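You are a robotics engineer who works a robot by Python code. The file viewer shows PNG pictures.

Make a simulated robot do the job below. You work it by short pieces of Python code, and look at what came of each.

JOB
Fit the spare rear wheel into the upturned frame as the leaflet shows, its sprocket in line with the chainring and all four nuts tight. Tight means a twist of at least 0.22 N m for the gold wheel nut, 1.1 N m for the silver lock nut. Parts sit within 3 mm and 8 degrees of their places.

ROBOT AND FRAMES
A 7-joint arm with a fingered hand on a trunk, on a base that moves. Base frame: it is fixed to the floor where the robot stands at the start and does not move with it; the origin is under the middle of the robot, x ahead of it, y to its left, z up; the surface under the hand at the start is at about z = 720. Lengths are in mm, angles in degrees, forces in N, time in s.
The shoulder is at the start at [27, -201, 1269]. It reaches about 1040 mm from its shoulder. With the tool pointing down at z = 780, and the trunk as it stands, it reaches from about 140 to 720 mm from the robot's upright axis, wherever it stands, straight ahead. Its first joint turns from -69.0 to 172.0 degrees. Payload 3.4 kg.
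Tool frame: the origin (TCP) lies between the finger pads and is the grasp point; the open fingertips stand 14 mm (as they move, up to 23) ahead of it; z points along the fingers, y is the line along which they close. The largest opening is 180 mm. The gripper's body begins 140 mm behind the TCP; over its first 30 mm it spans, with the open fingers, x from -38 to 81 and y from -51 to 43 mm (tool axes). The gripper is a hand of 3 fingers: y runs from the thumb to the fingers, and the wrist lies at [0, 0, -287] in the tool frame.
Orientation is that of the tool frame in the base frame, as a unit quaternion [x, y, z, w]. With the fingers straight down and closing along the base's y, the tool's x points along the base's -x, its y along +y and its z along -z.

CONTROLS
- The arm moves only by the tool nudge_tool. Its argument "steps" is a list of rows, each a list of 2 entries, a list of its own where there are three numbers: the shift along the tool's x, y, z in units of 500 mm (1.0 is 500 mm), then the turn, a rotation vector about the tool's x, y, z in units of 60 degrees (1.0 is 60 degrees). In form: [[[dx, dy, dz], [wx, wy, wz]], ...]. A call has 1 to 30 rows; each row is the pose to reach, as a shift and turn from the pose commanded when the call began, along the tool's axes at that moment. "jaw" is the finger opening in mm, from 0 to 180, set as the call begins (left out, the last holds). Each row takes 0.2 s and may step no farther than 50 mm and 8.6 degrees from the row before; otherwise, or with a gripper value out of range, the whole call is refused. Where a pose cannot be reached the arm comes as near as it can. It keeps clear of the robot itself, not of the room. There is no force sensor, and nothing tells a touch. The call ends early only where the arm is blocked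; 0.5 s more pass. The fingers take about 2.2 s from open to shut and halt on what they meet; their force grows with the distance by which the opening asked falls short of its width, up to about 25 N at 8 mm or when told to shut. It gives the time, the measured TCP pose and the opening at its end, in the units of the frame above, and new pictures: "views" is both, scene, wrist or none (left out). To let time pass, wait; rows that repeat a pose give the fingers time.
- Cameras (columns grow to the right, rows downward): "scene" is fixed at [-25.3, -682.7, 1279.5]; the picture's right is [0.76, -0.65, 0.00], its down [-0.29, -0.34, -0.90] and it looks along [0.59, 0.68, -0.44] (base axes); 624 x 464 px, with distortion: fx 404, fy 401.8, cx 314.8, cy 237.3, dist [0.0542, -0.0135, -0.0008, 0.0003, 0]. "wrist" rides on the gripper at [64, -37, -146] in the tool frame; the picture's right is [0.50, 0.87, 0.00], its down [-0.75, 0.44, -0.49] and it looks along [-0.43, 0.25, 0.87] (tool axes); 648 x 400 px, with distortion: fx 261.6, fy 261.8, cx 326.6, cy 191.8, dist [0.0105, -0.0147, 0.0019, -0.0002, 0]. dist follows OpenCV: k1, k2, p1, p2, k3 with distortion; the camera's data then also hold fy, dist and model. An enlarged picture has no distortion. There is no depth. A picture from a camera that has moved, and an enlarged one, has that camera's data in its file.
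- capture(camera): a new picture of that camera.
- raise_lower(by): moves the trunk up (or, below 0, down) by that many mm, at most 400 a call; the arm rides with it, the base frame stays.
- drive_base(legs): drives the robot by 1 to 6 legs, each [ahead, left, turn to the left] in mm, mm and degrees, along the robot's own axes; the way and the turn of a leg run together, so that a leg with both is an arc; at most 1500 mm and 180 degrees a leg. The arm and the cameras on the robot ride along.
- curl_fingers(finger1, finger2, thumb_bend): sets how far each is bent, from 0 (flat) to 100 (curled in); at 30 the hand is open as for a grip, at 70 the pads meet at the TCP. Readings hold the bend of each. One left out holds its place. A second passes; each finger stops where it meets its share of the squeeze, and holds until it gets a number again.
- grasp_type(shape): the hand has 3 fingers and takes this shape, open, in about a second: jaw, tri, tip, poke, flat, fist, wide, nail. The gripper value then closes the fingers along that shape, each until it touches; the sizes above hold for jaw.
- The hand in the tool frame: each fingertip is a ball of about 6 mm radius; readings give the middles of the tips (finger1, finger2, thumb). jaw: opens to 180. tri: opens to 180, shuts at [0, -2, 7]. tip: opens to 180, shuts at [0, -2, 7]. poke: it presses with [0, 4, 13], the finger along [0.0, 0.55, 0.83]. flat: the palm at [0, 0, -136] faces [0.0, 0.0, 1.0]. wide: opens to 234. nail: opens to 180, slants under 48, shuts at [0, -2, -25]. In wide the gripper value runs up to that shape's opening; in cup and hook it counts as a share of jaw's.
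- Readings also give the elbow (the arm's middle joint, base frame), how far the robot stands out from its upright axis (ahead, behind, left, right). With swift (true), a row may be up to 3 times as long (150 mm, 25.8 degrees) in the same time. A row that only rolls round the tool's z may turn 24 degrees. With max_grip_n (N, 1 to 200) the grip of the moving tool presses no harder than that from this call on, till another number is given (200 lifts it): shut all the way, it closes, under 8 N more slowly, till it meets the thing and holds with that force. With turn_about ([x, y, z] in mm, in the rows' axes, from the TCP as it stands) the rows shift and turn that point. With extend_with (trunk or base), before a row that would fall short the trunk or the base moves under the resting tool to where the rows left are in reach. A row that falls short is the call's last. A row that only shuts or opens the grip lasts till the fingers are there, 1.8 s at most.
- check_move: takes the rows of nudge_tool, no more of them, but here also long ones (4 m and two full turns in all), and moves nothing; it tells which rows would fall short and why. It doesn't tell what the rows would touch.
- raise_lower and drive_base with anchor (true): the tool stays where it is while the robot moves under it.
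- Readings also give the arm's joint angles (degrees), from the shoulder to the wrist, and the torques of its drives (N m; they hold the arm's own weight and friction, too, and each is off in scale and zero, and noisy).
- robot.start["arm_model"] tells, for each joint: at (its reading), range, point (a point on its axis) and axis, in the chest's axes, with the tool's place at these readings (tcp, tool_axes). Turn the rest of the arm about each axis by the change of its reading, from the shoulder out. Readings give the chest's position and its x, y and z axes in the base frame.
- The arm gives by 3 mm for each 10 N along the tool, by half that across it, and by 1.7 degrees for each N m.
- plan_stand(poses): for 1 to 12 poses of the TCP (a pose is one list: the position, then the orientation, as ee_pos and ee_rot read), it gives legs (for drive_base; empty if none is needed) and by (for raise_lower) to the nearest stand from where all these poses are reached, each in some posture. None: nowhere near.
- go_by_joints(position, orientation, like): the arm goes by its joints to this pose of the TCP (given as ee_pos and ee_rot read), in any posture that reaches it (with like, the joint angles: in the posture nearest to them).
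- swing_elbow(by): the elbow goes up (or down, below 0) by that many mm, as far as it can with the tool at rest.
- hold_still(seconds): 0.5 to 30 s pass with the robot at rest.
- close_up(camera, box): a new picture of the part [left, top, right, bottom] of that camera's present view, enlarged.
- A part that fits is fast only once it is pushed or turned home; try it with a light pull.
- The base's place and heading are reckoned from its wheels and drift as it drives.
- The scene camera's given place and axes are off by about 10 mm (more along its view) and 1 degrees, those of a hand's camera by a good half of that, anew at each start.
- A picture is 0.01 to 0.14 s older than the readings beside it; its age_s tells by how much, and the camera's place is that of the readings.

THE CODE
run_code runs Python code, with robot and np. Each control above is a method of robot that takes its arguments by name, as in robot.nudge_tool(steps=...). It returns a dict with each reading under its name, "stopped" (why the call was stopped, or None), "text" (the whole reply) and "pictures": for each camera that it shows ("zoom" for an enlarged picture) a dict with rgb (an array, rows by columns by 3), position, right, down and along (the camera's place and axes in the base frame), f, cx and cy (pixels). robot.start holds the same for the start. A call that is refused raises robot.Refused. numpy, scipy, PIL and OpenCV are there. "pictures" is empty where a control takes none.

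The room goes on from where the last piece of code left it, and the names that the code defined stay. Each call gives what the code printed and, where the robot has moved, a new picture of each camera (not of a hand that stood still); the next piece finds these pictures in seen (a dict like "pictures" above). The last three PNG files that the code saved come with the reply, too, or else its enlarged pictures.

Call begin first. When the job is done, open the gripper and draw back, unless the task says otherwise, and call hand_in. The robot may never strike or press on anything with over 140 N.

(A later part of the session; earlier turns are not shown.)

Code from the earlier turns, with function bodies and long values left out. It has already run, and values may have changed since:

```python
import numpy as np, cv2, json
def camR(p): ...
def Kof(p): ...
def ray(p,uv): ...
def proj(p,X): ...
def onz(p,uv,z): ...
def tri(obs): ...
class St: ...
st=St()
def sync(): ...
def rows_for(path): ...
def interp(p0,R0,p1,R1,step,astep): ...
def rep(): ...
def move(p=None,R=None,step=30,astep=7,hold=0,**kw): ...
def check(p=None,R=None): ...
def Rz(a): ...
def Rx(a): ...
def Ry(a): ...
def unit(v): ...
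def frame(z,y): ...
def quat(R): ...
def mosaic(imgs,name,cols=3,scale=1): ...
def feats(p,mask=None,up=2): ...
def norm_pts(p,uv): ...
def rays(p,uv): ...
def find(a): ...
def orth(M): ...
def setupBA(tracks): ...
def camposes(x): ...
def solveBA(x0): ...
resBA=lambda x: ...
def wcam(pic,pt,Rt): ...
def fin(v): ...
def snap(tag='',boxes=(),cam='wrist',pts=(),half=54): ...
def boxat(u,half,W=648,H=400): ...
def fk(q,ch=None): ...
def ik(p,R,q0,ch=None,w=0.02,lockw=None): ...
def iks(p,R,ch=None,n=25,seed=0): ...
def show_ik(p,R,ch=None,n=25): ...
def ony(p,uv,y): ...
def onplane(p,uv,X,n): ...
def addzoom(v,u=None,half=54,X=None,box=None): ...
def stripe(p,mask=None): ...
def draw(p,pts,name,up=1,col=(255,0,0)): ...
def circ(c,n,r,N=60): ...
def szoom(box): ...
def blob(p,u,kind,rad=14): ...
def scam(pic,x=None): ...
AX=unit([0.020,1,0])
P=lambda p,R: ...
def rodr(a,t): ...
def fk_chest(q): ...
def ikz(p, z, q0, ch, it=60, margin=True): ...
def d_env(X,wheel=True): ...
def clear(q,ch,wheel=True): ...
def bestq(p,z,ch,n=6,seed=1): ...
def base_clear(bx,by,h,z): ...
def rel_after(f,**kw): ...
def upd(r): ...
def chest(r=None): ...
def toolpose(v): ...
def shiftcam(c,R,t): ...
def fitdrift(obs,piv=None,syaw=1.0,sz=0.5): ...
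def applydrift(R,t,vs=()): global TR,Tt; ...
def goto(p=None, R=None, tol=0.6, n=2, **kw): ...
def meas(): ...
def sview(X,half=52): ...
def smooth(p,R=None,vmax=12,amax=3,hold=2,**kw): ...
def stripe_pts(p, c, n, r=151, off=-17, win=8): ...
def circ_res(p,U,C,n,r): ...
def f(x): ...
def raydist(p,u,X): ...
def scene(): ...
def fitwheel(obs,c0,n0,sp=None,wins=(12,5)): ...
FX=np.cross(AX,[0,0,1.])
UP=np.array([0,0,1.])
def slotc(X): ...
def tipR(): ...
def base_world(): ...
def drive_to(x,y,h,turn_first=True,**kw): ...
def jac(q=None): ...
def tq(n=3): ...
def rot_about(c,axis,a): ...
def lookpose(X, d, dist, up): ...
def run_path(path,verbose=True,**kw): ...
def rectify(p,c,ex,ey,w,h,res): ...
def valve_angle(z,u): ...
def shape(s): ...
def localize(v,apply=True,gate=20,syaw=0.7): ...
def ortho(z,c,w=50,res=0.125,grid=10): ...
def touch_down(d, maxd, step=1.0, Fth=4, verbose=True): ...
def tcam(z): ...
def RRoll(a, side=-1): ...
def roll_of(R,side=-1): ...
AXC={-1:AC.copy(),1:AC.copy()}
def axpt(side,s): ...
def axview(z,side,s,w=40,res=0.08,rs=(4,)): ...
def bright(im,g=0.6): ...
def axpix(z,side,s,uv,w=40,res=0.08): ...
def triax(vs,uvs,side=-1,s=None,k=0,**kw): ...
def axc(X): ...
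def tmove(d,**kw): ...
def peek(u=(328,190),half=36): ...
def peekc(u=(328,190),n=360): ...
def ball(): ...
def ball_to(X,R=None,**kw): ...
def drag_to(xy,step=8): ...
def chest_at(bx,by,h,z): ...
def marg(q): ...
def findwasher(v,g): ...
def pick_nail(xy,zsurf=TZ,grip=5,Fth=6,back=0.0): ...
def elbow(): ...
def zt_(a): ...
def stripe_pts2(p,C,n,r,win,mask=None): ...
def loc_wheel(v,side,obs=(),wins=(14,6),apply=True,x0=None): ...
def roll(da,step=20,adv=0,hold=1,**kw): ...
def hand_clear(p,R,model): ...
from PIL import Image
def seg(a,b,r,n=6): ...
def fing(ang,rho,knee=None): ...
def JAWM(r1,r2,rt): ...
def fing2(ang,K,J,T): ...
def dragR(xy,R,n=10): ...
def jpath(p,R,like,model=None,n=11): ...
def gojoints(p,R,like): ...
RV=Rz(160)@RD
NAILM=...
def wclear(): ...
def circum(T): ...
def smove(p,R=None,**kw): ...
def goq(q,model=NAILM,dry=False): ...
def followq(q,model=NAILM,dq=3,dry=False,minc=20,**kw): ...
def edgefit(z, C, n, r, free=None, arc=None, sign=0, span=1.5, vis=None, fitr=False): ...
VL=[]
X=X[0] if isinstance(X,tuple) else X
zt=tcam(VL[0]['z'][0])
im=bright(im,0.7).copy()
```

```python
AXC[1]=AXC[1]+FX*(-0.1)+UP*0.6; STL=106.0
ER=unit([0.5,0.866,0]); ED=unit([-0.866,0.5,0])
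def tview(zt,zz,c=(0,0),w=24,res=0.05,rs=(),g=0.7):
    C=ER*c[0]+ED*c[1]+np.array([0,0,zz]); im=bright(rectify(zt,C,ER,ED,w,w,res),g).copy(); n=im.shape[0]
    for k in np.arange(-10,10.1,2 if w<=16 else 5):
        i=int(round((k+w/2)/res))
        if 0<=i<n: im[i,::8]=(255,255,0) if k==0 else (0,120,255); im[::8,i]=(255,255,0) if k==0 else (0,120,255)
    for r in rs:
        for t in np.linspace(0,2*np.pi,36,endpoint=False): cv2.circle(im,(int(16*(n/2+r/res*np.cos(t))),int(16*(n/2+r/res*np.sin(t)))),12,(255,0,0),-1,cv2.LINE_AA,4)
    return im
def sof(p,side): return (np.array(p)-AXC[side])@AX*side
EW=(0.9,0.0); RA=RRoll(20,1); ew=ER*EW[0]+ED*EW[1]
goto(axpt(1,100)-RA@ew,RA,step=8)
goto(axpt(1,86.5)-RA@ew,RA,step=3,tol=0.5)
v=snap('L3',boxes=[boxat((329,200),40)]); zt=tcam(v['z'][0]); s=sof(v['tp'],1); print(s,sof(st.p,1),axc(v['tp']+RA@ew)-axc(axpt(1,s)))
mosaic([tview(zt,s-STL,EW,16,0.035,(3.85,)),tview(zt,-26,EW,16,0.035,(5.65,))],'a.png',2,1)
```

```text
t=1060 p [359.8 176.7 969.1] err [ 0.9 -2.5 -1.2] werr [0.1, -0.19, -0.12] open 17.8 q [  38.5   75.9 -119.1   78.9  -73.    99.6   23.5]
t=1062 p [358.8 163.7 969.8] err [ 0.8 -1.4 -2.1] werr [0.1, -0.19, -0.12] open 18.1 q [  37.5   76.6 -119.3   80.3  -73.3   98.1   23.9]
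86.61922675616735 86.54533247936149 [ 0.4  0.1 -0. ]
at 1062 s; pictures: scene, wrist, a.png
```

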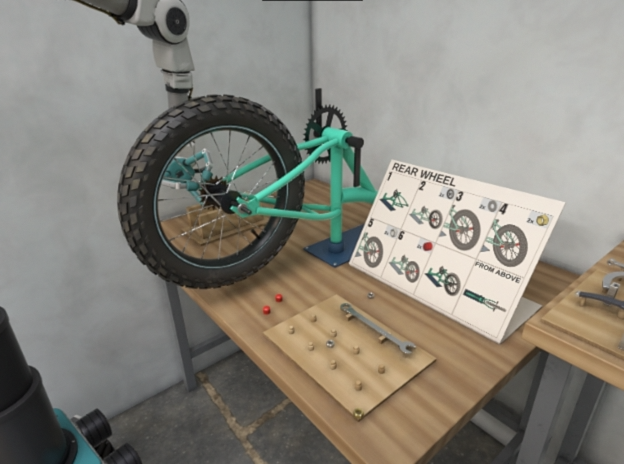

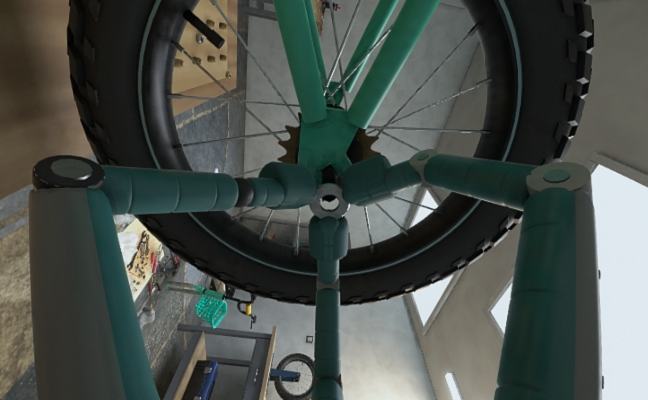

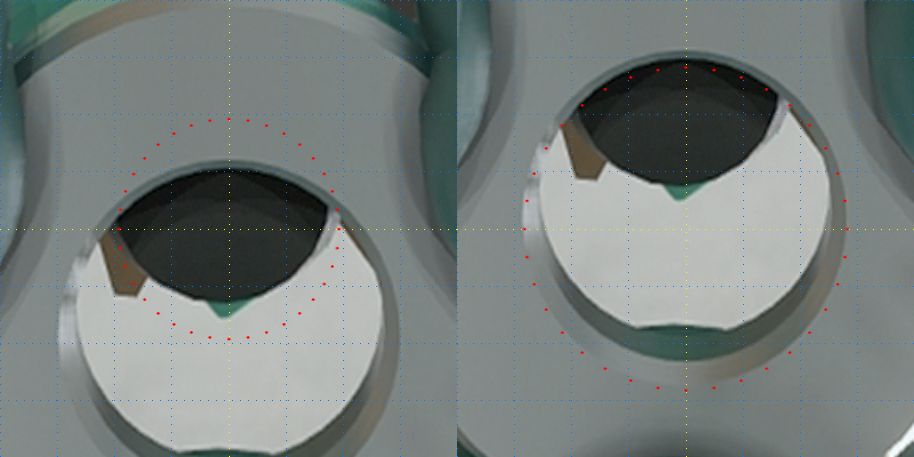

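```python
ims=[]
for da in (90,-180,90):
    roll(da,hold=2,verbose=False)
    v=snap('L4',boxes=[boxat((329,200),40)]); zt=tcam(v['z'][0]); s=sof(v['tp'],1); print(round(s,1),(axc(v['tp'])-axc(axpt(1,s))).round(1),st.q)
    ims.append(tview(zt,s-STL,(0,0),16,0.035,(3.85,)))
mosaic(ims,'a.png',3,1)
```

```text
86.2 [-0.2 -0.8 -0. ] [  41.3   76.5 -123.9   80.9  -72.4   97.4  113.7]
86.3 [ 0.2  0.3 -0. ] [  36.1   77.2 -117.    81.   -74.2   98.6  -65.6]
86.2 [-1.  -0.1 -0. ] [  37.8   76.6 -119.6   80.6  -73.4   98.1   24.1]
at 1069 s; pictures: scene, wrist, a.png
```

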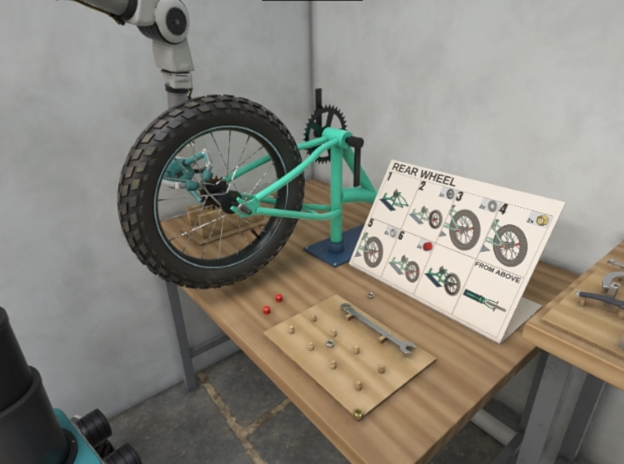

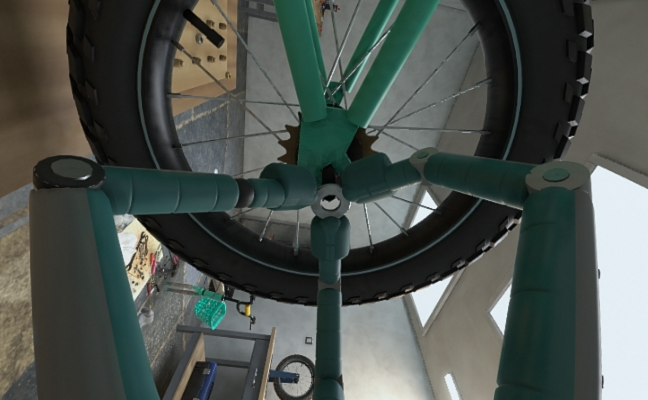

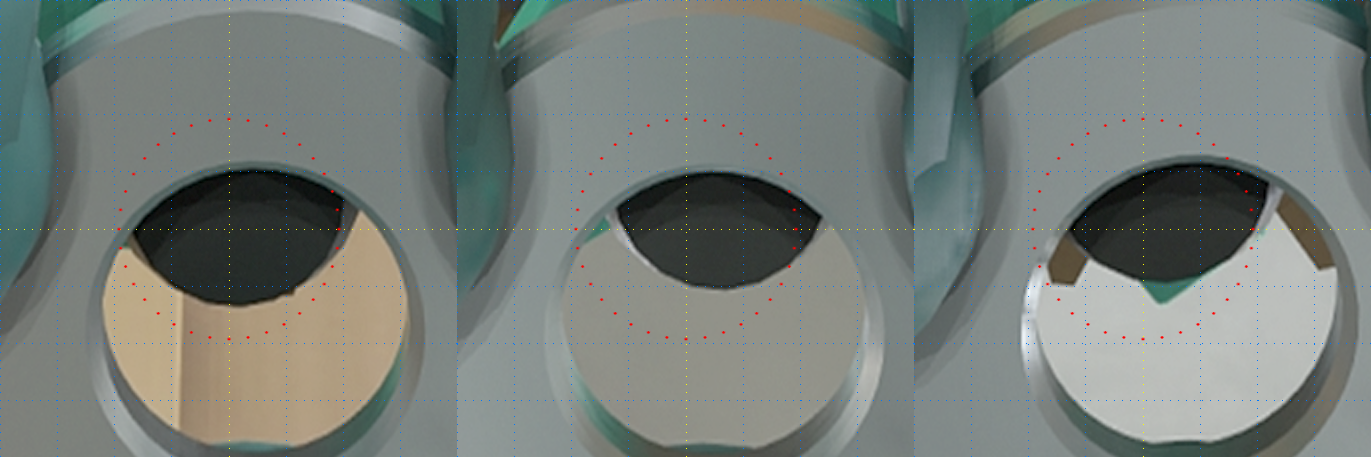

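```python
def creep(n,step=1.0,Fth=3,lat=(0,0),zz=-24,c=(0.9,0),T0=None,da=0,w=16,res=0.045):
    global TB
    d=st.cR[:,2].copy(); g=jac()[:3].T@d; out=[]; ims=[]
    if lat!=(0,0): tmove(ER*lat[0]+ED*lat[1],hold=1,verbose=False)
    if T0 is None: TB=tq(3)
    for i in range(n):
        if step or da: move(st.cp+d*step,st.cR@Rz(da),hold=1,verbose=False)
        Fp=g@(np.array(st.r['joint torques'])-TB)/(g@g)
        z=robot.close_up(camera='wrist',box=[int(round(x)) for x in boxat((329,200),40)])['pictures']['zoom']
        im=tview(tcam(z),zz,c,w,res); s=sof(st.p,SIDE); cv2.putText(im,'%.1f F%.1f'%(s,Fp),(5,20),0,0.6,(255,255,0),2); ims.append(im)
        out.append((round(float(s),1),round(float(sof(st.cp,SIDE)),1),round(float(Fp),1)))
        if Fp>Fth or st.fail: break
    print(out); mosaic(ims[-8:],'a.png',min(4,len(ims)),1)
SIDE=1
creep(5,1.0,3,lat=(-0.8,-0.3))
```

```text
[(84.1, 86.9, 1.6), (83.7, 85.9, 0.9), (84.0, 84.9, 0.9), (82.5, 83.9, 1.2), (81.6, 82.9, 1.0)]
at 1073 s; pictures: scene, wrist, a.png
```

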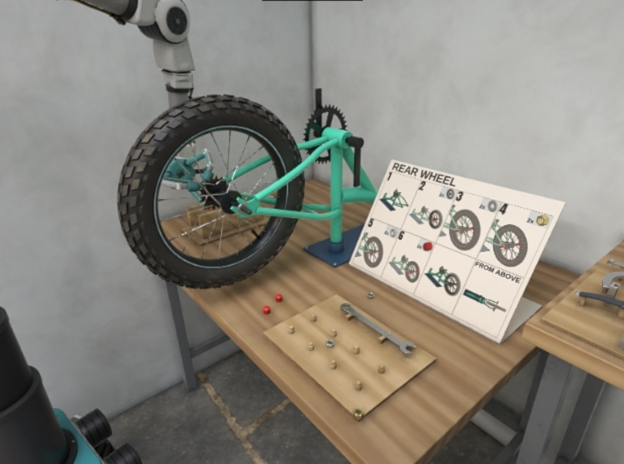

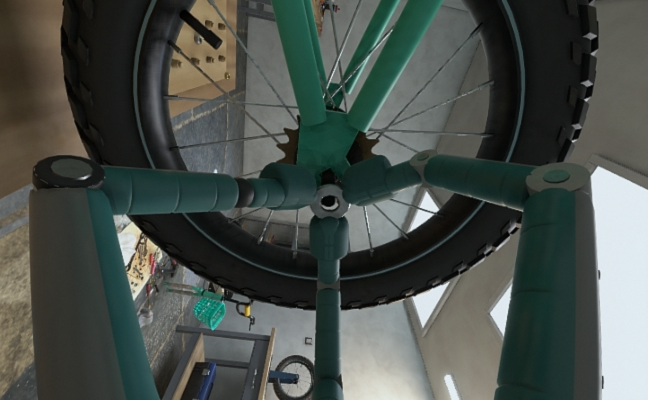

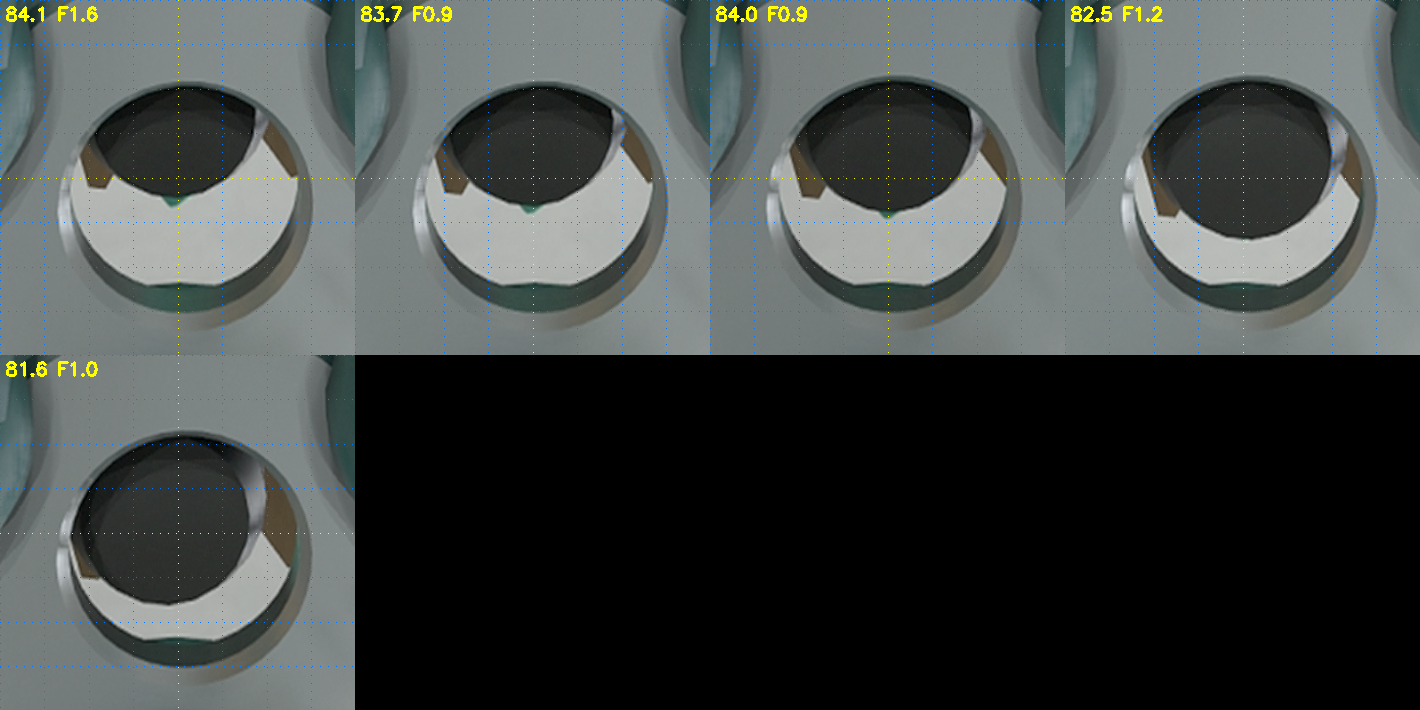

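```python
tmove(ER*-0.8,hold=2,verbose=False)
creep(1,0,3,T0=1)
a=np.array(Image.open('a.png')); Image.fromarray(a).save('b.png')
creep(3,0.7,3,T0=1)
```

```text
[(80.3, 82.9, 1.1)]
[(80.4, 82.2, 0.7), (78.9, 81.5, 0.5), (79.9, 80.8, -0.1)]
at 1076 s; pictures: scene, wrist, b.png, a.png
```

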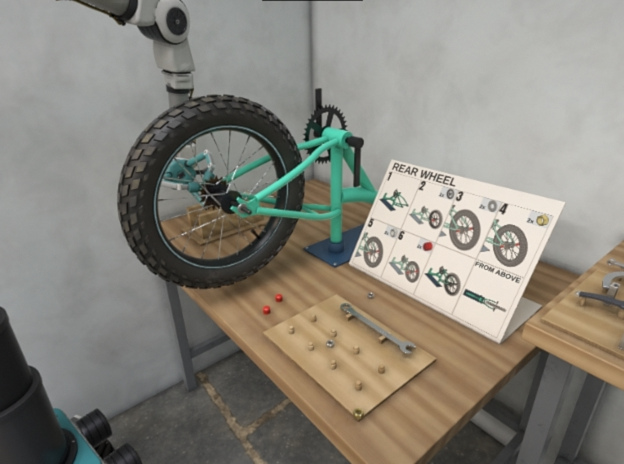

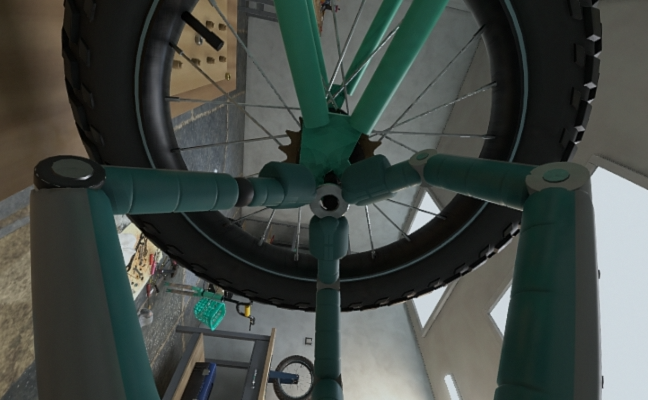

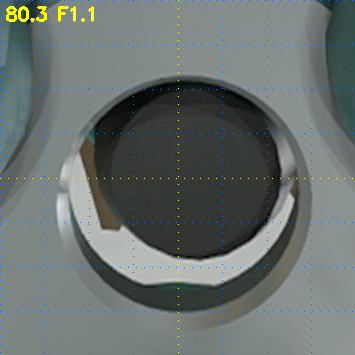

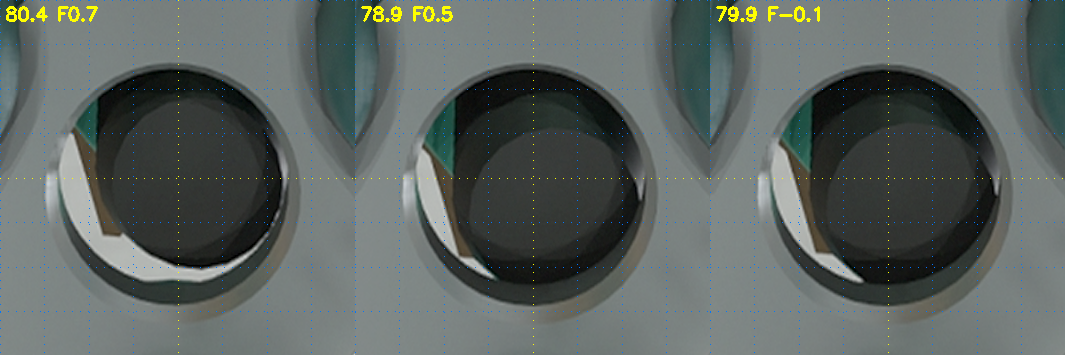

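```python
tmove(ER*0.6+ED*0.2,hold=2,verbose=False)
creep(1,0,3,T0=1)
a=np.array(Image.open('a.png')); Image.fromarray(a).save('b.png')
creep(3,0.7,3,T0=1)
```

```text
[(78.5, 80.8, 0.4)]
[(77.6, 80.1, 1.1), (77.1, 79.4, 1.2), (77.4, 78.7, 2.7)]
at 1078 s; pictures: scene, wrist, b.png, a.png
```

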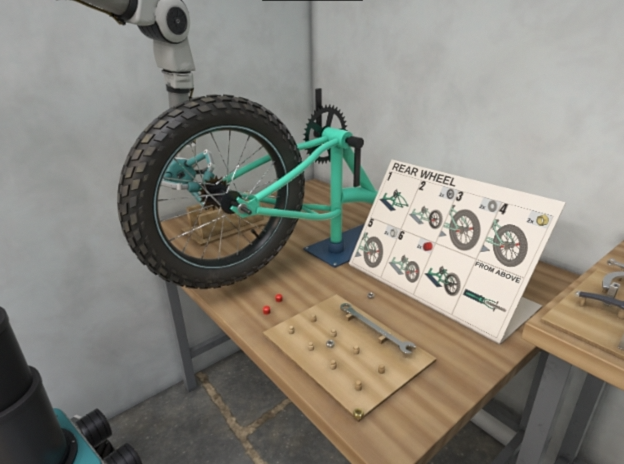

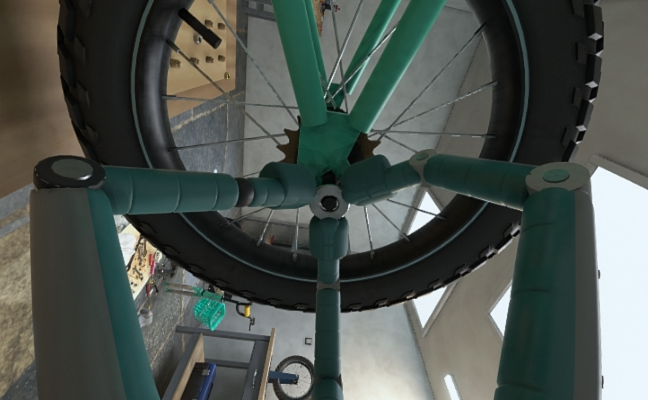

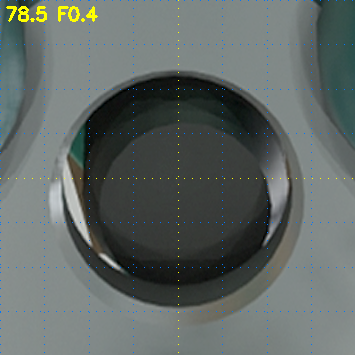

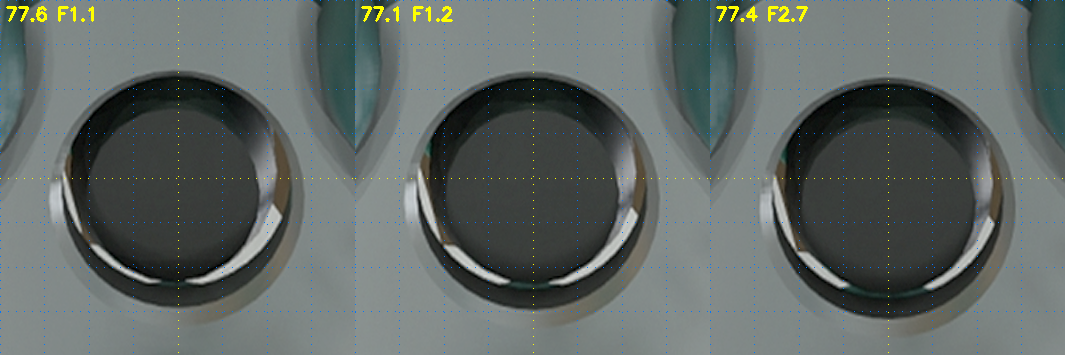

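```python
tmove([0,0,-1.0],hold=1,verbose=False)
tmove(ER*-0.1+ED*1.0,hold=2,verbose=False)
creep(1,0,3,T0=1)
a=np.array(Image.open('a.png')); Image.fromarray(a).save('b.png')
creep(4,0.7,2.6,T0=1)
```

```text
[(77.7, 79.7, 1.0)]
[(77.2, 79.0, 2.1), (76.5, 78.3, 2.1), (76.0, 77.6, 0.7), (74.8, 76.9, -0.3)]
at 1082 s; pictures: scene, wrist, b.png, a.png
```

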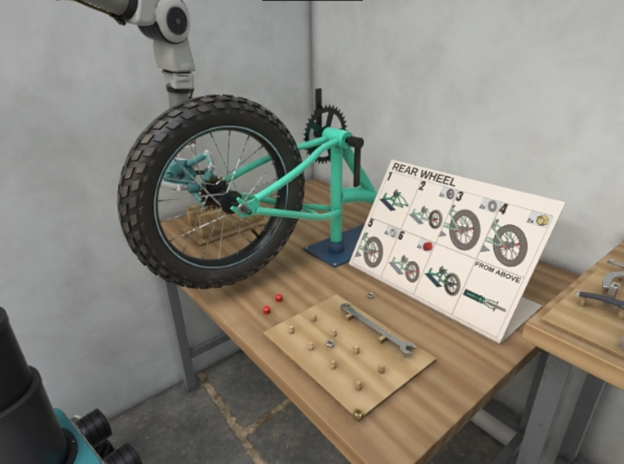

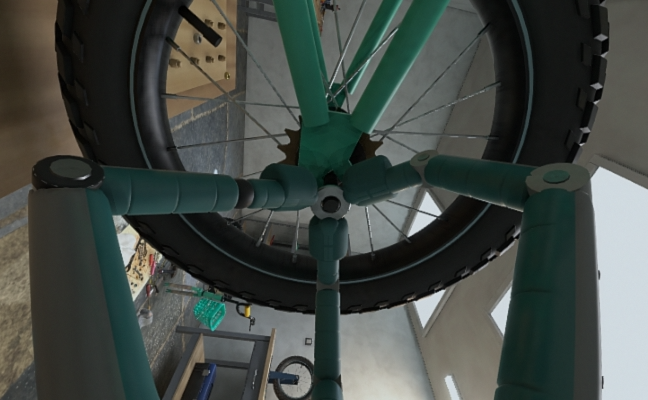

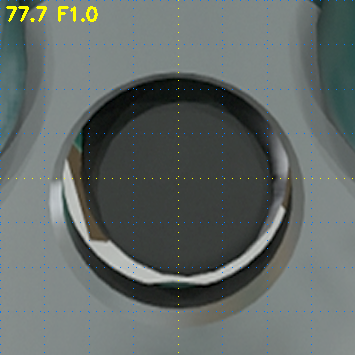

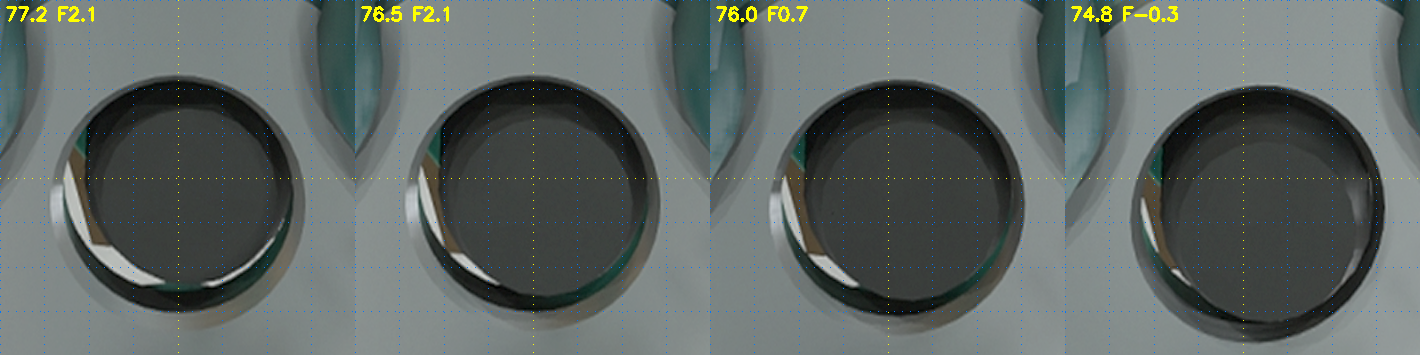

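```python
tmove(ER*0.7,hold=2,verbose=False)
creep(1,0,3,T0=1,w=30,res=0.07)
a=np.array(Image.open('a.png')); Image.fromarray(a).save('b.png')
creep(3,0.7,2.6,T0=1,w=30,res=0.07)
```

```text
[(74.0, 76.9, 1.9)]
[(74.6, 76.2, 1.8), (74.5, 75.5, 1.2), (74.0, 74.8, 2.6)]
at 1084 s; pictures: scene, wrist, b.png, a.png
```

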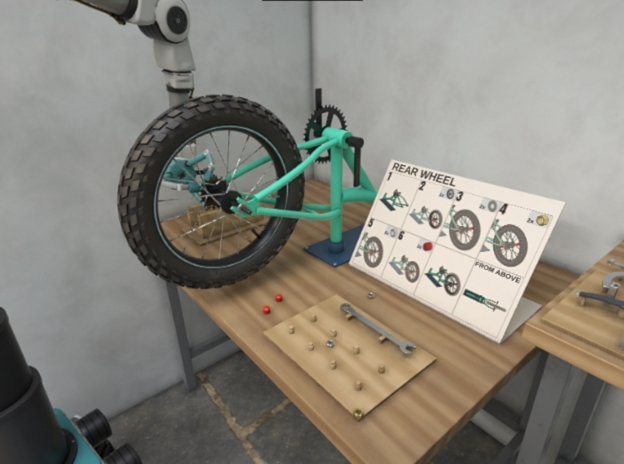

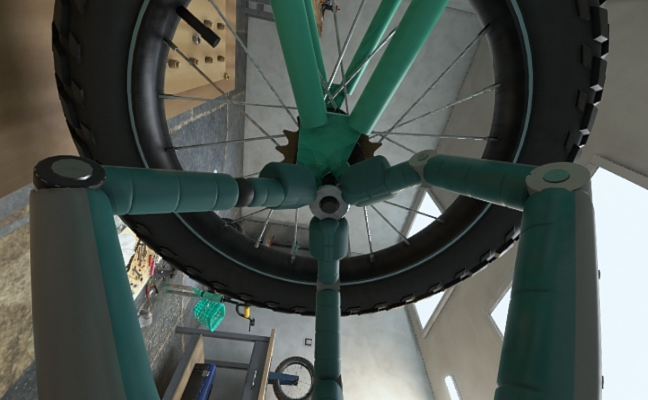

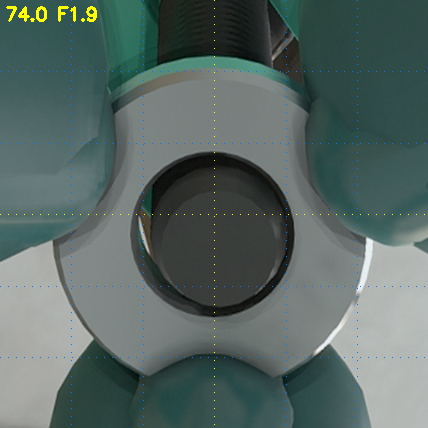

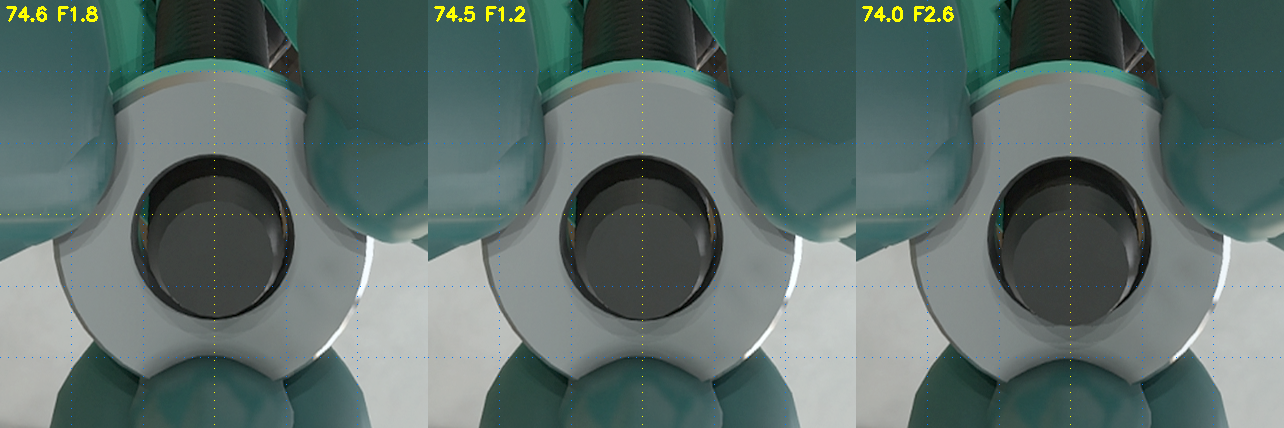

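```python
tmove(ED*0.6,hold=1,verbose=False)
creep(8,2.0,5,T0=1,w=30,res=0.085)
```

```text
[(70.2, 72.8, 1.9), (68.4, 70.8, 2.0), (66.8, 68.8, 2.1), (65.6, 66.8, 2.4), (62.3, 64.8, 3.2), (62.7, 62.8, 2.7), (59.4, 60.8, 1.5), (56.9, 58.8, 2.9)]
at 1090 s; pictures: scene, wrist, a.png
```

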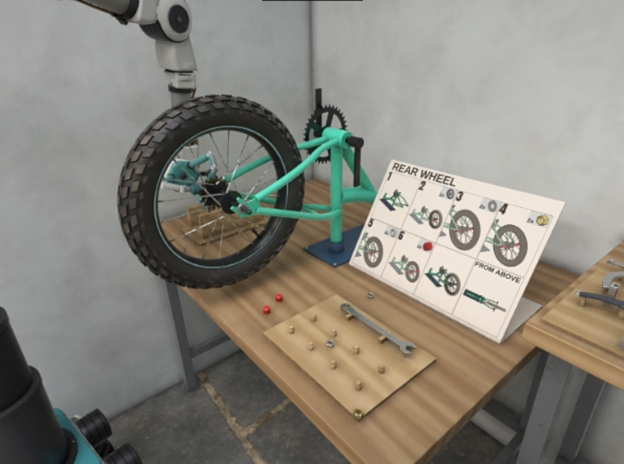

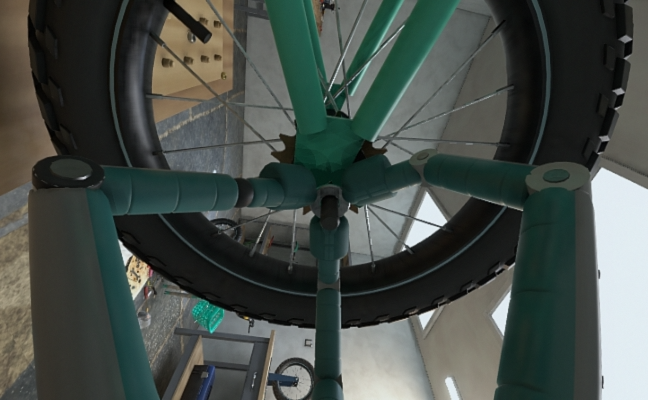

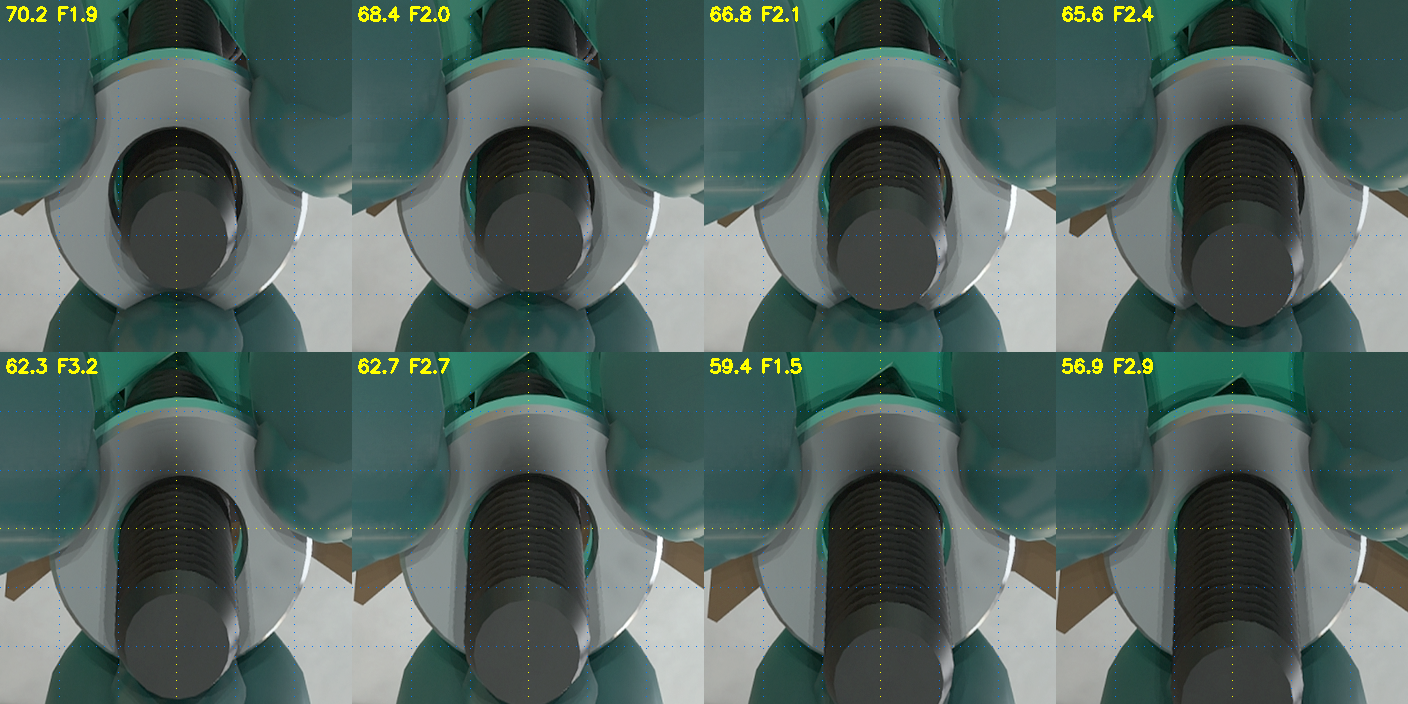

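```python
creep(10,1.2,6,T0=1,w=30,res=0.085)
print(st.r['fingertips'])
```

```text
[(55.9, 57.6, 3.0), (55.5, 56.4, 2.9), (53.9, 55.2, 2.6), (52.5, 54.0, 2.8), (52.3, 52.8, 4.6), (52.0, 51.6, 5.5), (52.0, 50.4, 6.5)]
[[13.1, 6.5, -25.3], [-11.8, 6.0, -25.7], [-0.2, -14.6, -26.0]]
at 1093 s; pictures: scene, wrist, a.png
```

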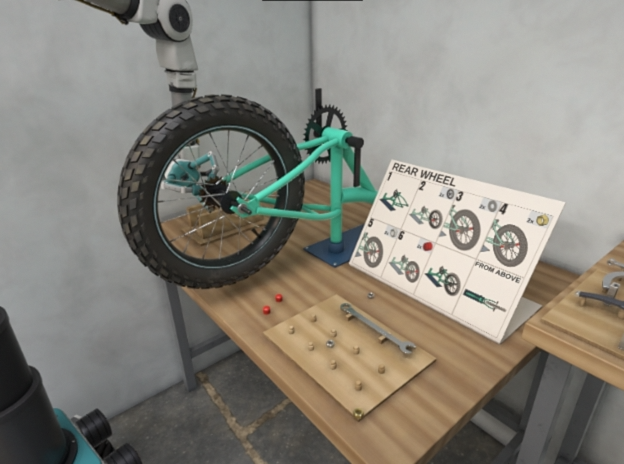

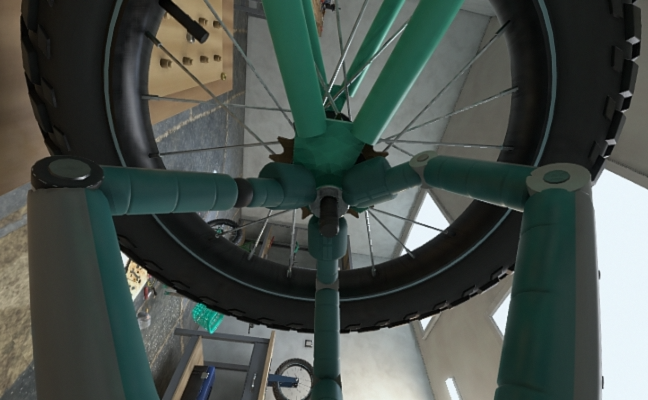

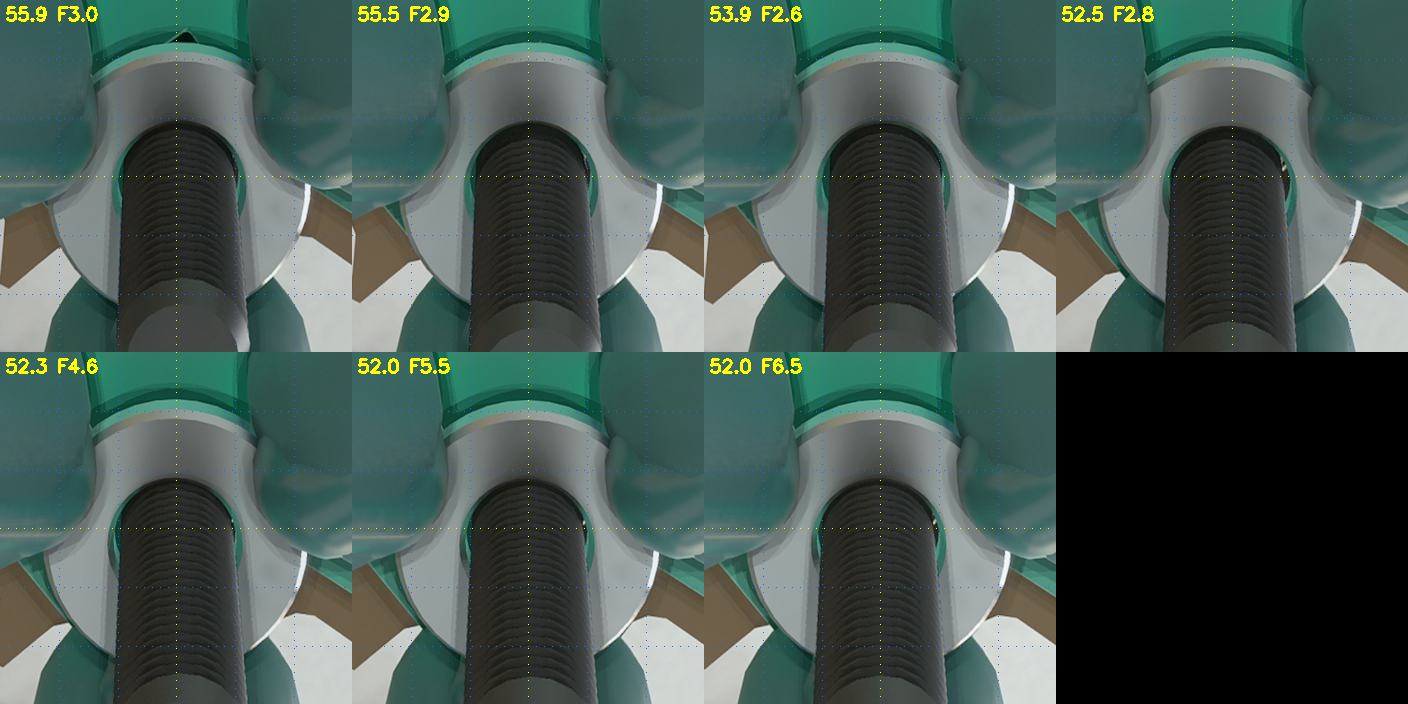

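```python
tmove([0,0,-3],hold=1,verbose=False)
move(jaw=30,hold=4,verbose=False)
tmove([0,0,-13],step=7,hold=1); 
v=snap('L5',boxes=[boxat((329,190),54)]); Image.fromarray(bright(v['z'][0]['rgb'],0.7)).save('b.png')
move(jaw=11.5,hold=5); print(st.r['fingertips'])
creep(12,1.3,5,w=30,res=0.085,zz=-19)
```

```text
t=1097 p [355.1 141.2 969.5] err [-1.  -2.4 -2.2] werr [-0.09, 0.13, 0.01] open 29.8 q [  35.5   77.4 -119.4   82.2  -73.8   95.6   24.6]
t=1099 p [355.2 141.2 969.5] err [-0.9 -2.4 -2.2] werr [-0.09, 0.13, 0.01] open 11.4 q [  35.5   77.3 -119.4   82.2  -73.8   95.6   24.6]
[[11.2, 6.3, -24.7], [-11.2, 5.4, -24.6], [-1.0, -11.6, -23.3]]
[(63.5, 65.1, 0.8), (62.2, 63.8, 0.4), (61.1, 62.5, 1.2), (59.3, 61.2, 0.8), (57.4, 59.9, 0.7), (56.6, 58.6, 0.5), (56.3, 57.3, 2.0), (55.3, 56.0, 3.1), (54.8, 54.7, 3.2), (54.8, 53.4, 4.6), (54.7, 52.1, 7.1)]
at 1108 s; pictures: scene, wrist, b.png, a.png
```

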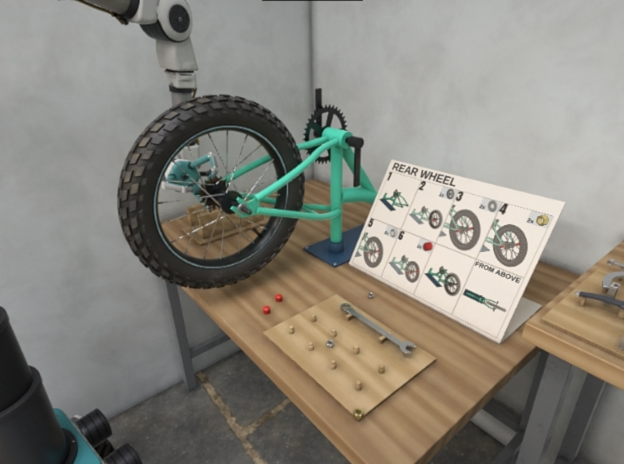

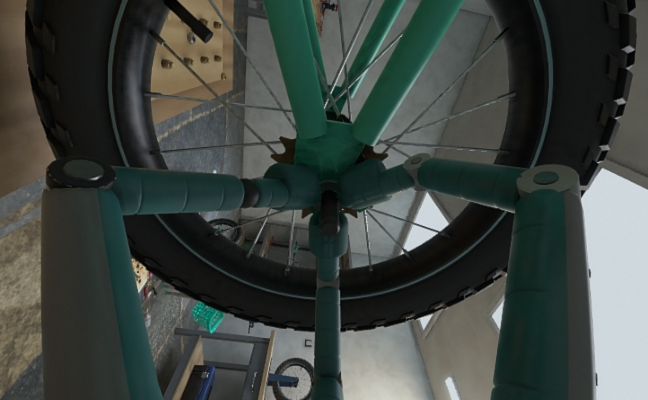

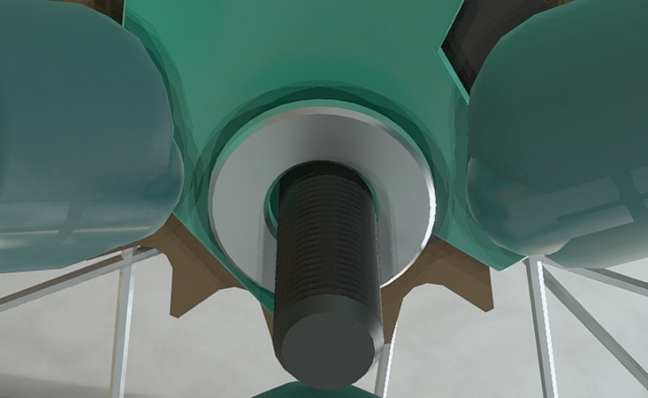

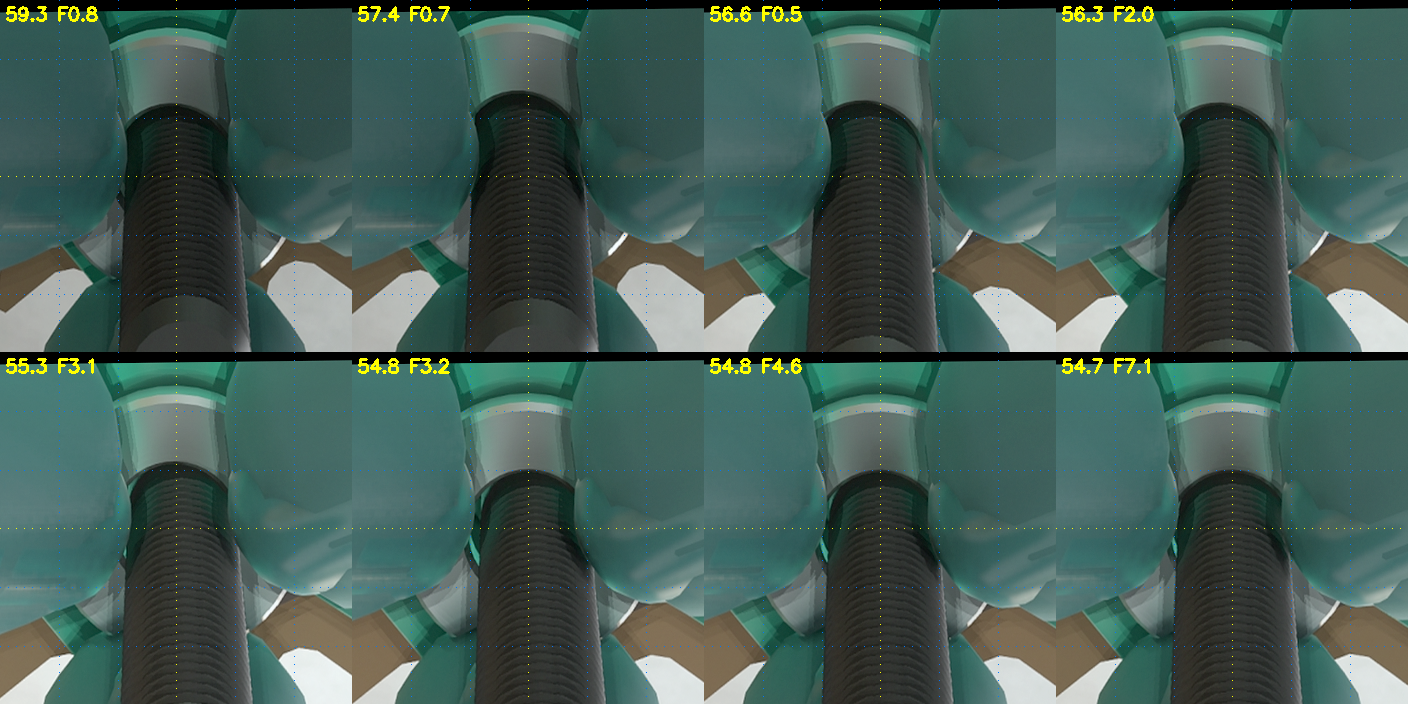

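```python
print(axc(st.p)-axc(axpt(1,sof(st.p,1))))
tmove([0,0,-4],hold=1,verbose=False); move(jaw=44,hold=6,max_grip_n=200,verbose=False)
tmove([0,0,-40],step=10,hold=1)
VL=[]
for da in (0,120,-240):
    if da: roll(da,hold=2,verbose=False)
    VL.append(snap('L6',boxes=[boxat((328,185),54)])); print(st.q,VL[-1]['tp'].round(1))
roll(120,hold=2)
mosaic([bright(axview(w['zc'][0],1,102.8,20,0.05,(3.9,)),0.6) for w in VL],'a.png',3,1)
mosaic([bright(axview(w['zc'][0],1,74,32,0.08,(11,)),0.6) for w in VL],'b.png',3,1)
```

```text
[-0.9 -1.5 -0. ]
t=1111 p [357.  171.3 971.7] err [ 0.3 -2.1 -0. ] werr [-0.09, 0.13, 0.01] open 44.1 q [  37.1   76.7 -117.4   80.3  -73.8   99.6   24.1]
[  37.1   76.7 -117.4   80.3  -73.8   99.6   24.1] [356.7 171.6 971.2]
[  42.6   76.  -124.7   80.3  -72.1   98.   144. ] [357.8 170.7 970.2]
[  34.6   76.7 -114.5   80.   -74.3  100.   -95.8] [356.9 172.1 969. ]
t=1119 p [357.2 171.3 969.5] err [ 0.5 -2.  -2.2] werr [-0.11, -0.2, -0.33] open 44.1 q [  36.8   76.6 -117.3   79.9  -73.5   99.4   24.1]
at 1119 s; pictures: scene, wrist, a.png, b.png
```

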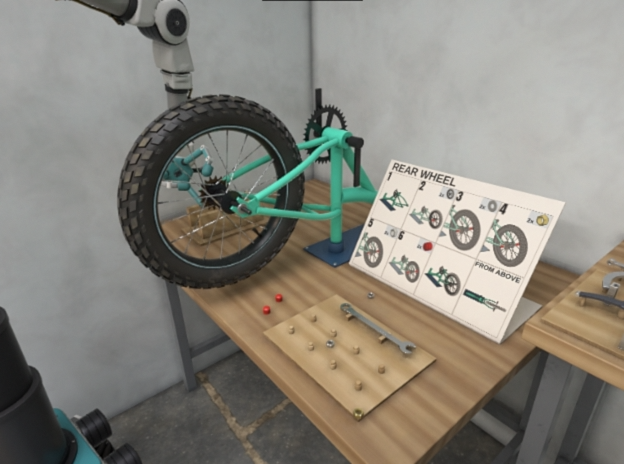

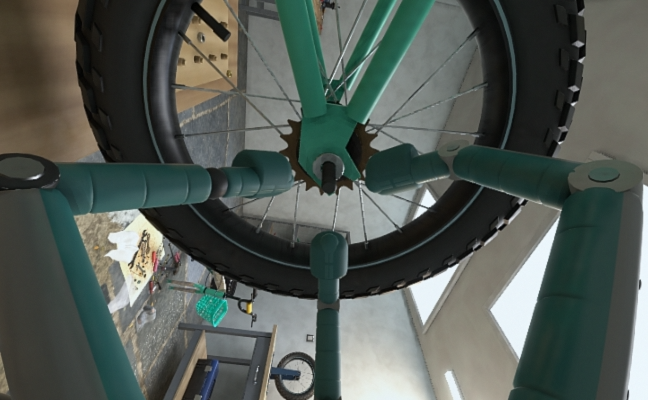

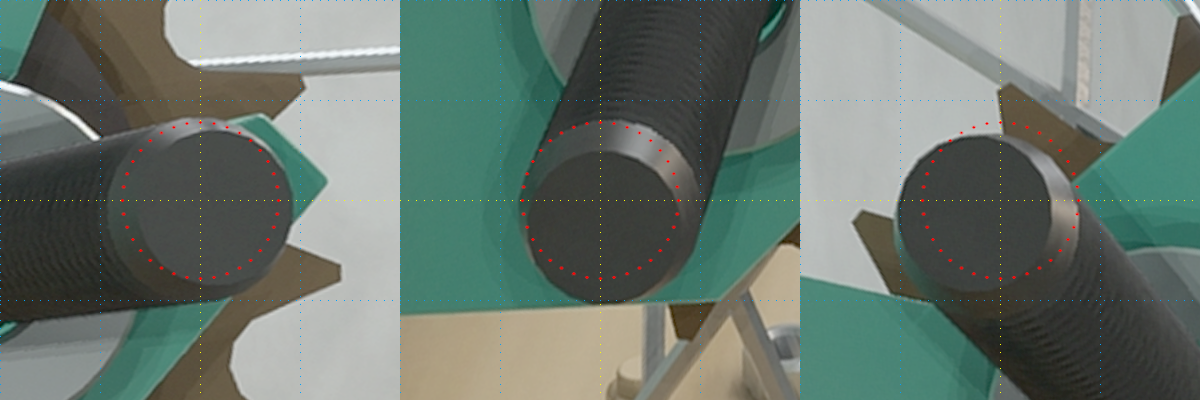

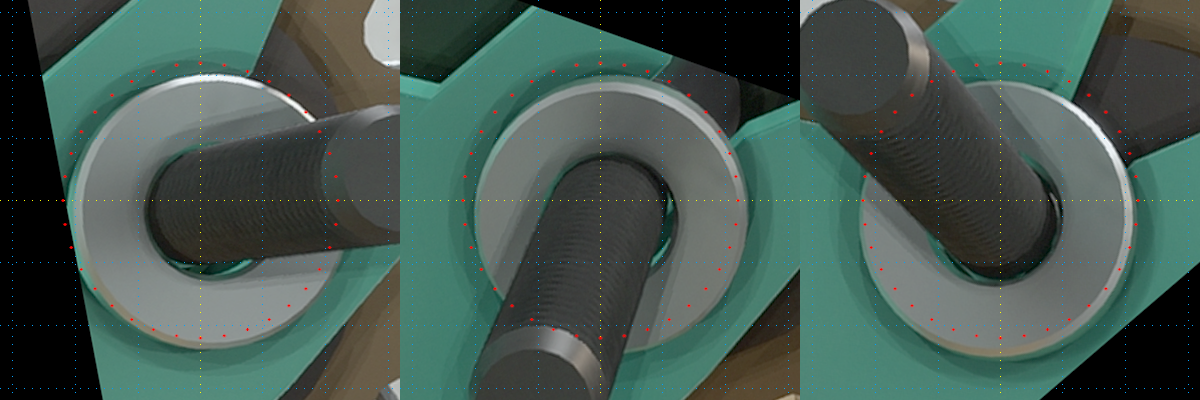

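```python
X=triax(VL,[(215,208),(202,227),(175,212)],side=1,s=102.8,w=20,res=0.05); print(X); d=axc(X[0])-axc(axpt(1,102.8)); print(d)
AXC[1]=AXC[1]+FX*d[0]+UP*d[1]; STL=102.8
QAX=st.q.copy()
smove([375,215,965],Rx(-80)@RV,step=20,astep=4)
smove([420,245,930],Rx(-58)@RV,step=20,astep=4)
smove([460,255,840],Rx(-30)@RV,step=20,astep=4,hold=1)
q1=jpath([478,250,770],RV,[20,88,-120,85,-100,-12,45],NAILM,6)
```

```text
(array([358.6, 181.3, 969.5]), [0.3, 0.5, 0.7])
[ 0.1 -0.8  1.4]
t=1120 p [376.3 211.8 963.9] err [ 1.3 -3.2 -1.1] werr [-0.01, -0.02, -0.36] open 44.1 q [  41.7   82.  -113.5   82.9  -78.    98.1   23.4]
  clear 83 (3, 'wall') elbow [ 425.  379. 1354.]
t=1122 p [419.6 243.1 927.1] err [-0.4 -1.9 -2.9] werr [-0.04, -0.28, -0.11] open 44.1 q [  43.7   92.9 -109.4   88.   -83.2   82.6   19.3]
  clear 92 (3, 'wall') elbow [ 441.  331. 1410.]
t=1124 p [461.3 252.7 840.2] err [ 1.3 -2.3  0.2] werr [-0.1, -0.12, -0.27] open 44.1 q [  40.6  100.  -116.9   89.9  -79.7   44.8   10.9]
  clear 115 (4, 'frame') elbow [ 443.  297. 1437.]
target [   5.    93.9  -99.9   88.5 -137.    -7.1   75.1] 0.09
0.0 [460. 250. 840.] [ 0.  -0.5 -0.9] [ 451.  293. 1432.] 115.0 {'tire': 124, 'table': 122, 'axle': 89, 'stays': 72, 'stand': 58}
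0.2 [503. 252. 819.] [ 0.1 -0.4 -0.9] [ 451.  303. 1430.] 101.0 {'tire': 116, 'table': 110, 'axle': 113, 'stays': 64, 'stand': 50}
0.4 [526. 260. 802.] [ 0.2 -0.3 -0.9] [ 450.  310. 1426.] 88.0 {'tire': 114, 'table': 94, 'axle': 126, 'stays': 65, 'stand': 42}
0.6 [529. 267. 787.] [ 0.2 -0.1 -1. ] [ 449.  317. 1421.] 75.0 {'tire': 113, 'table': 80, 'axle': 117, 'stays': 66, 'stand': 36}
0.8 [512. 266. 776.] [ 0.1 -0.1 -1. ] [ 449.  322. 1414.] 58.0 {'tire': 103, 'table': 70, 'axle': 102, 'stays': 63, 'stand': 36}
1.0 [478. 250. 770.] [ 0.  0. -1.] [ 448.  325. 1407.] 35.0 {'tire': 81, 'table': 68, 'axle': 85, 'stays': 50, 'stand': 47}
at 1124 s; pictures: scene, wrist
```

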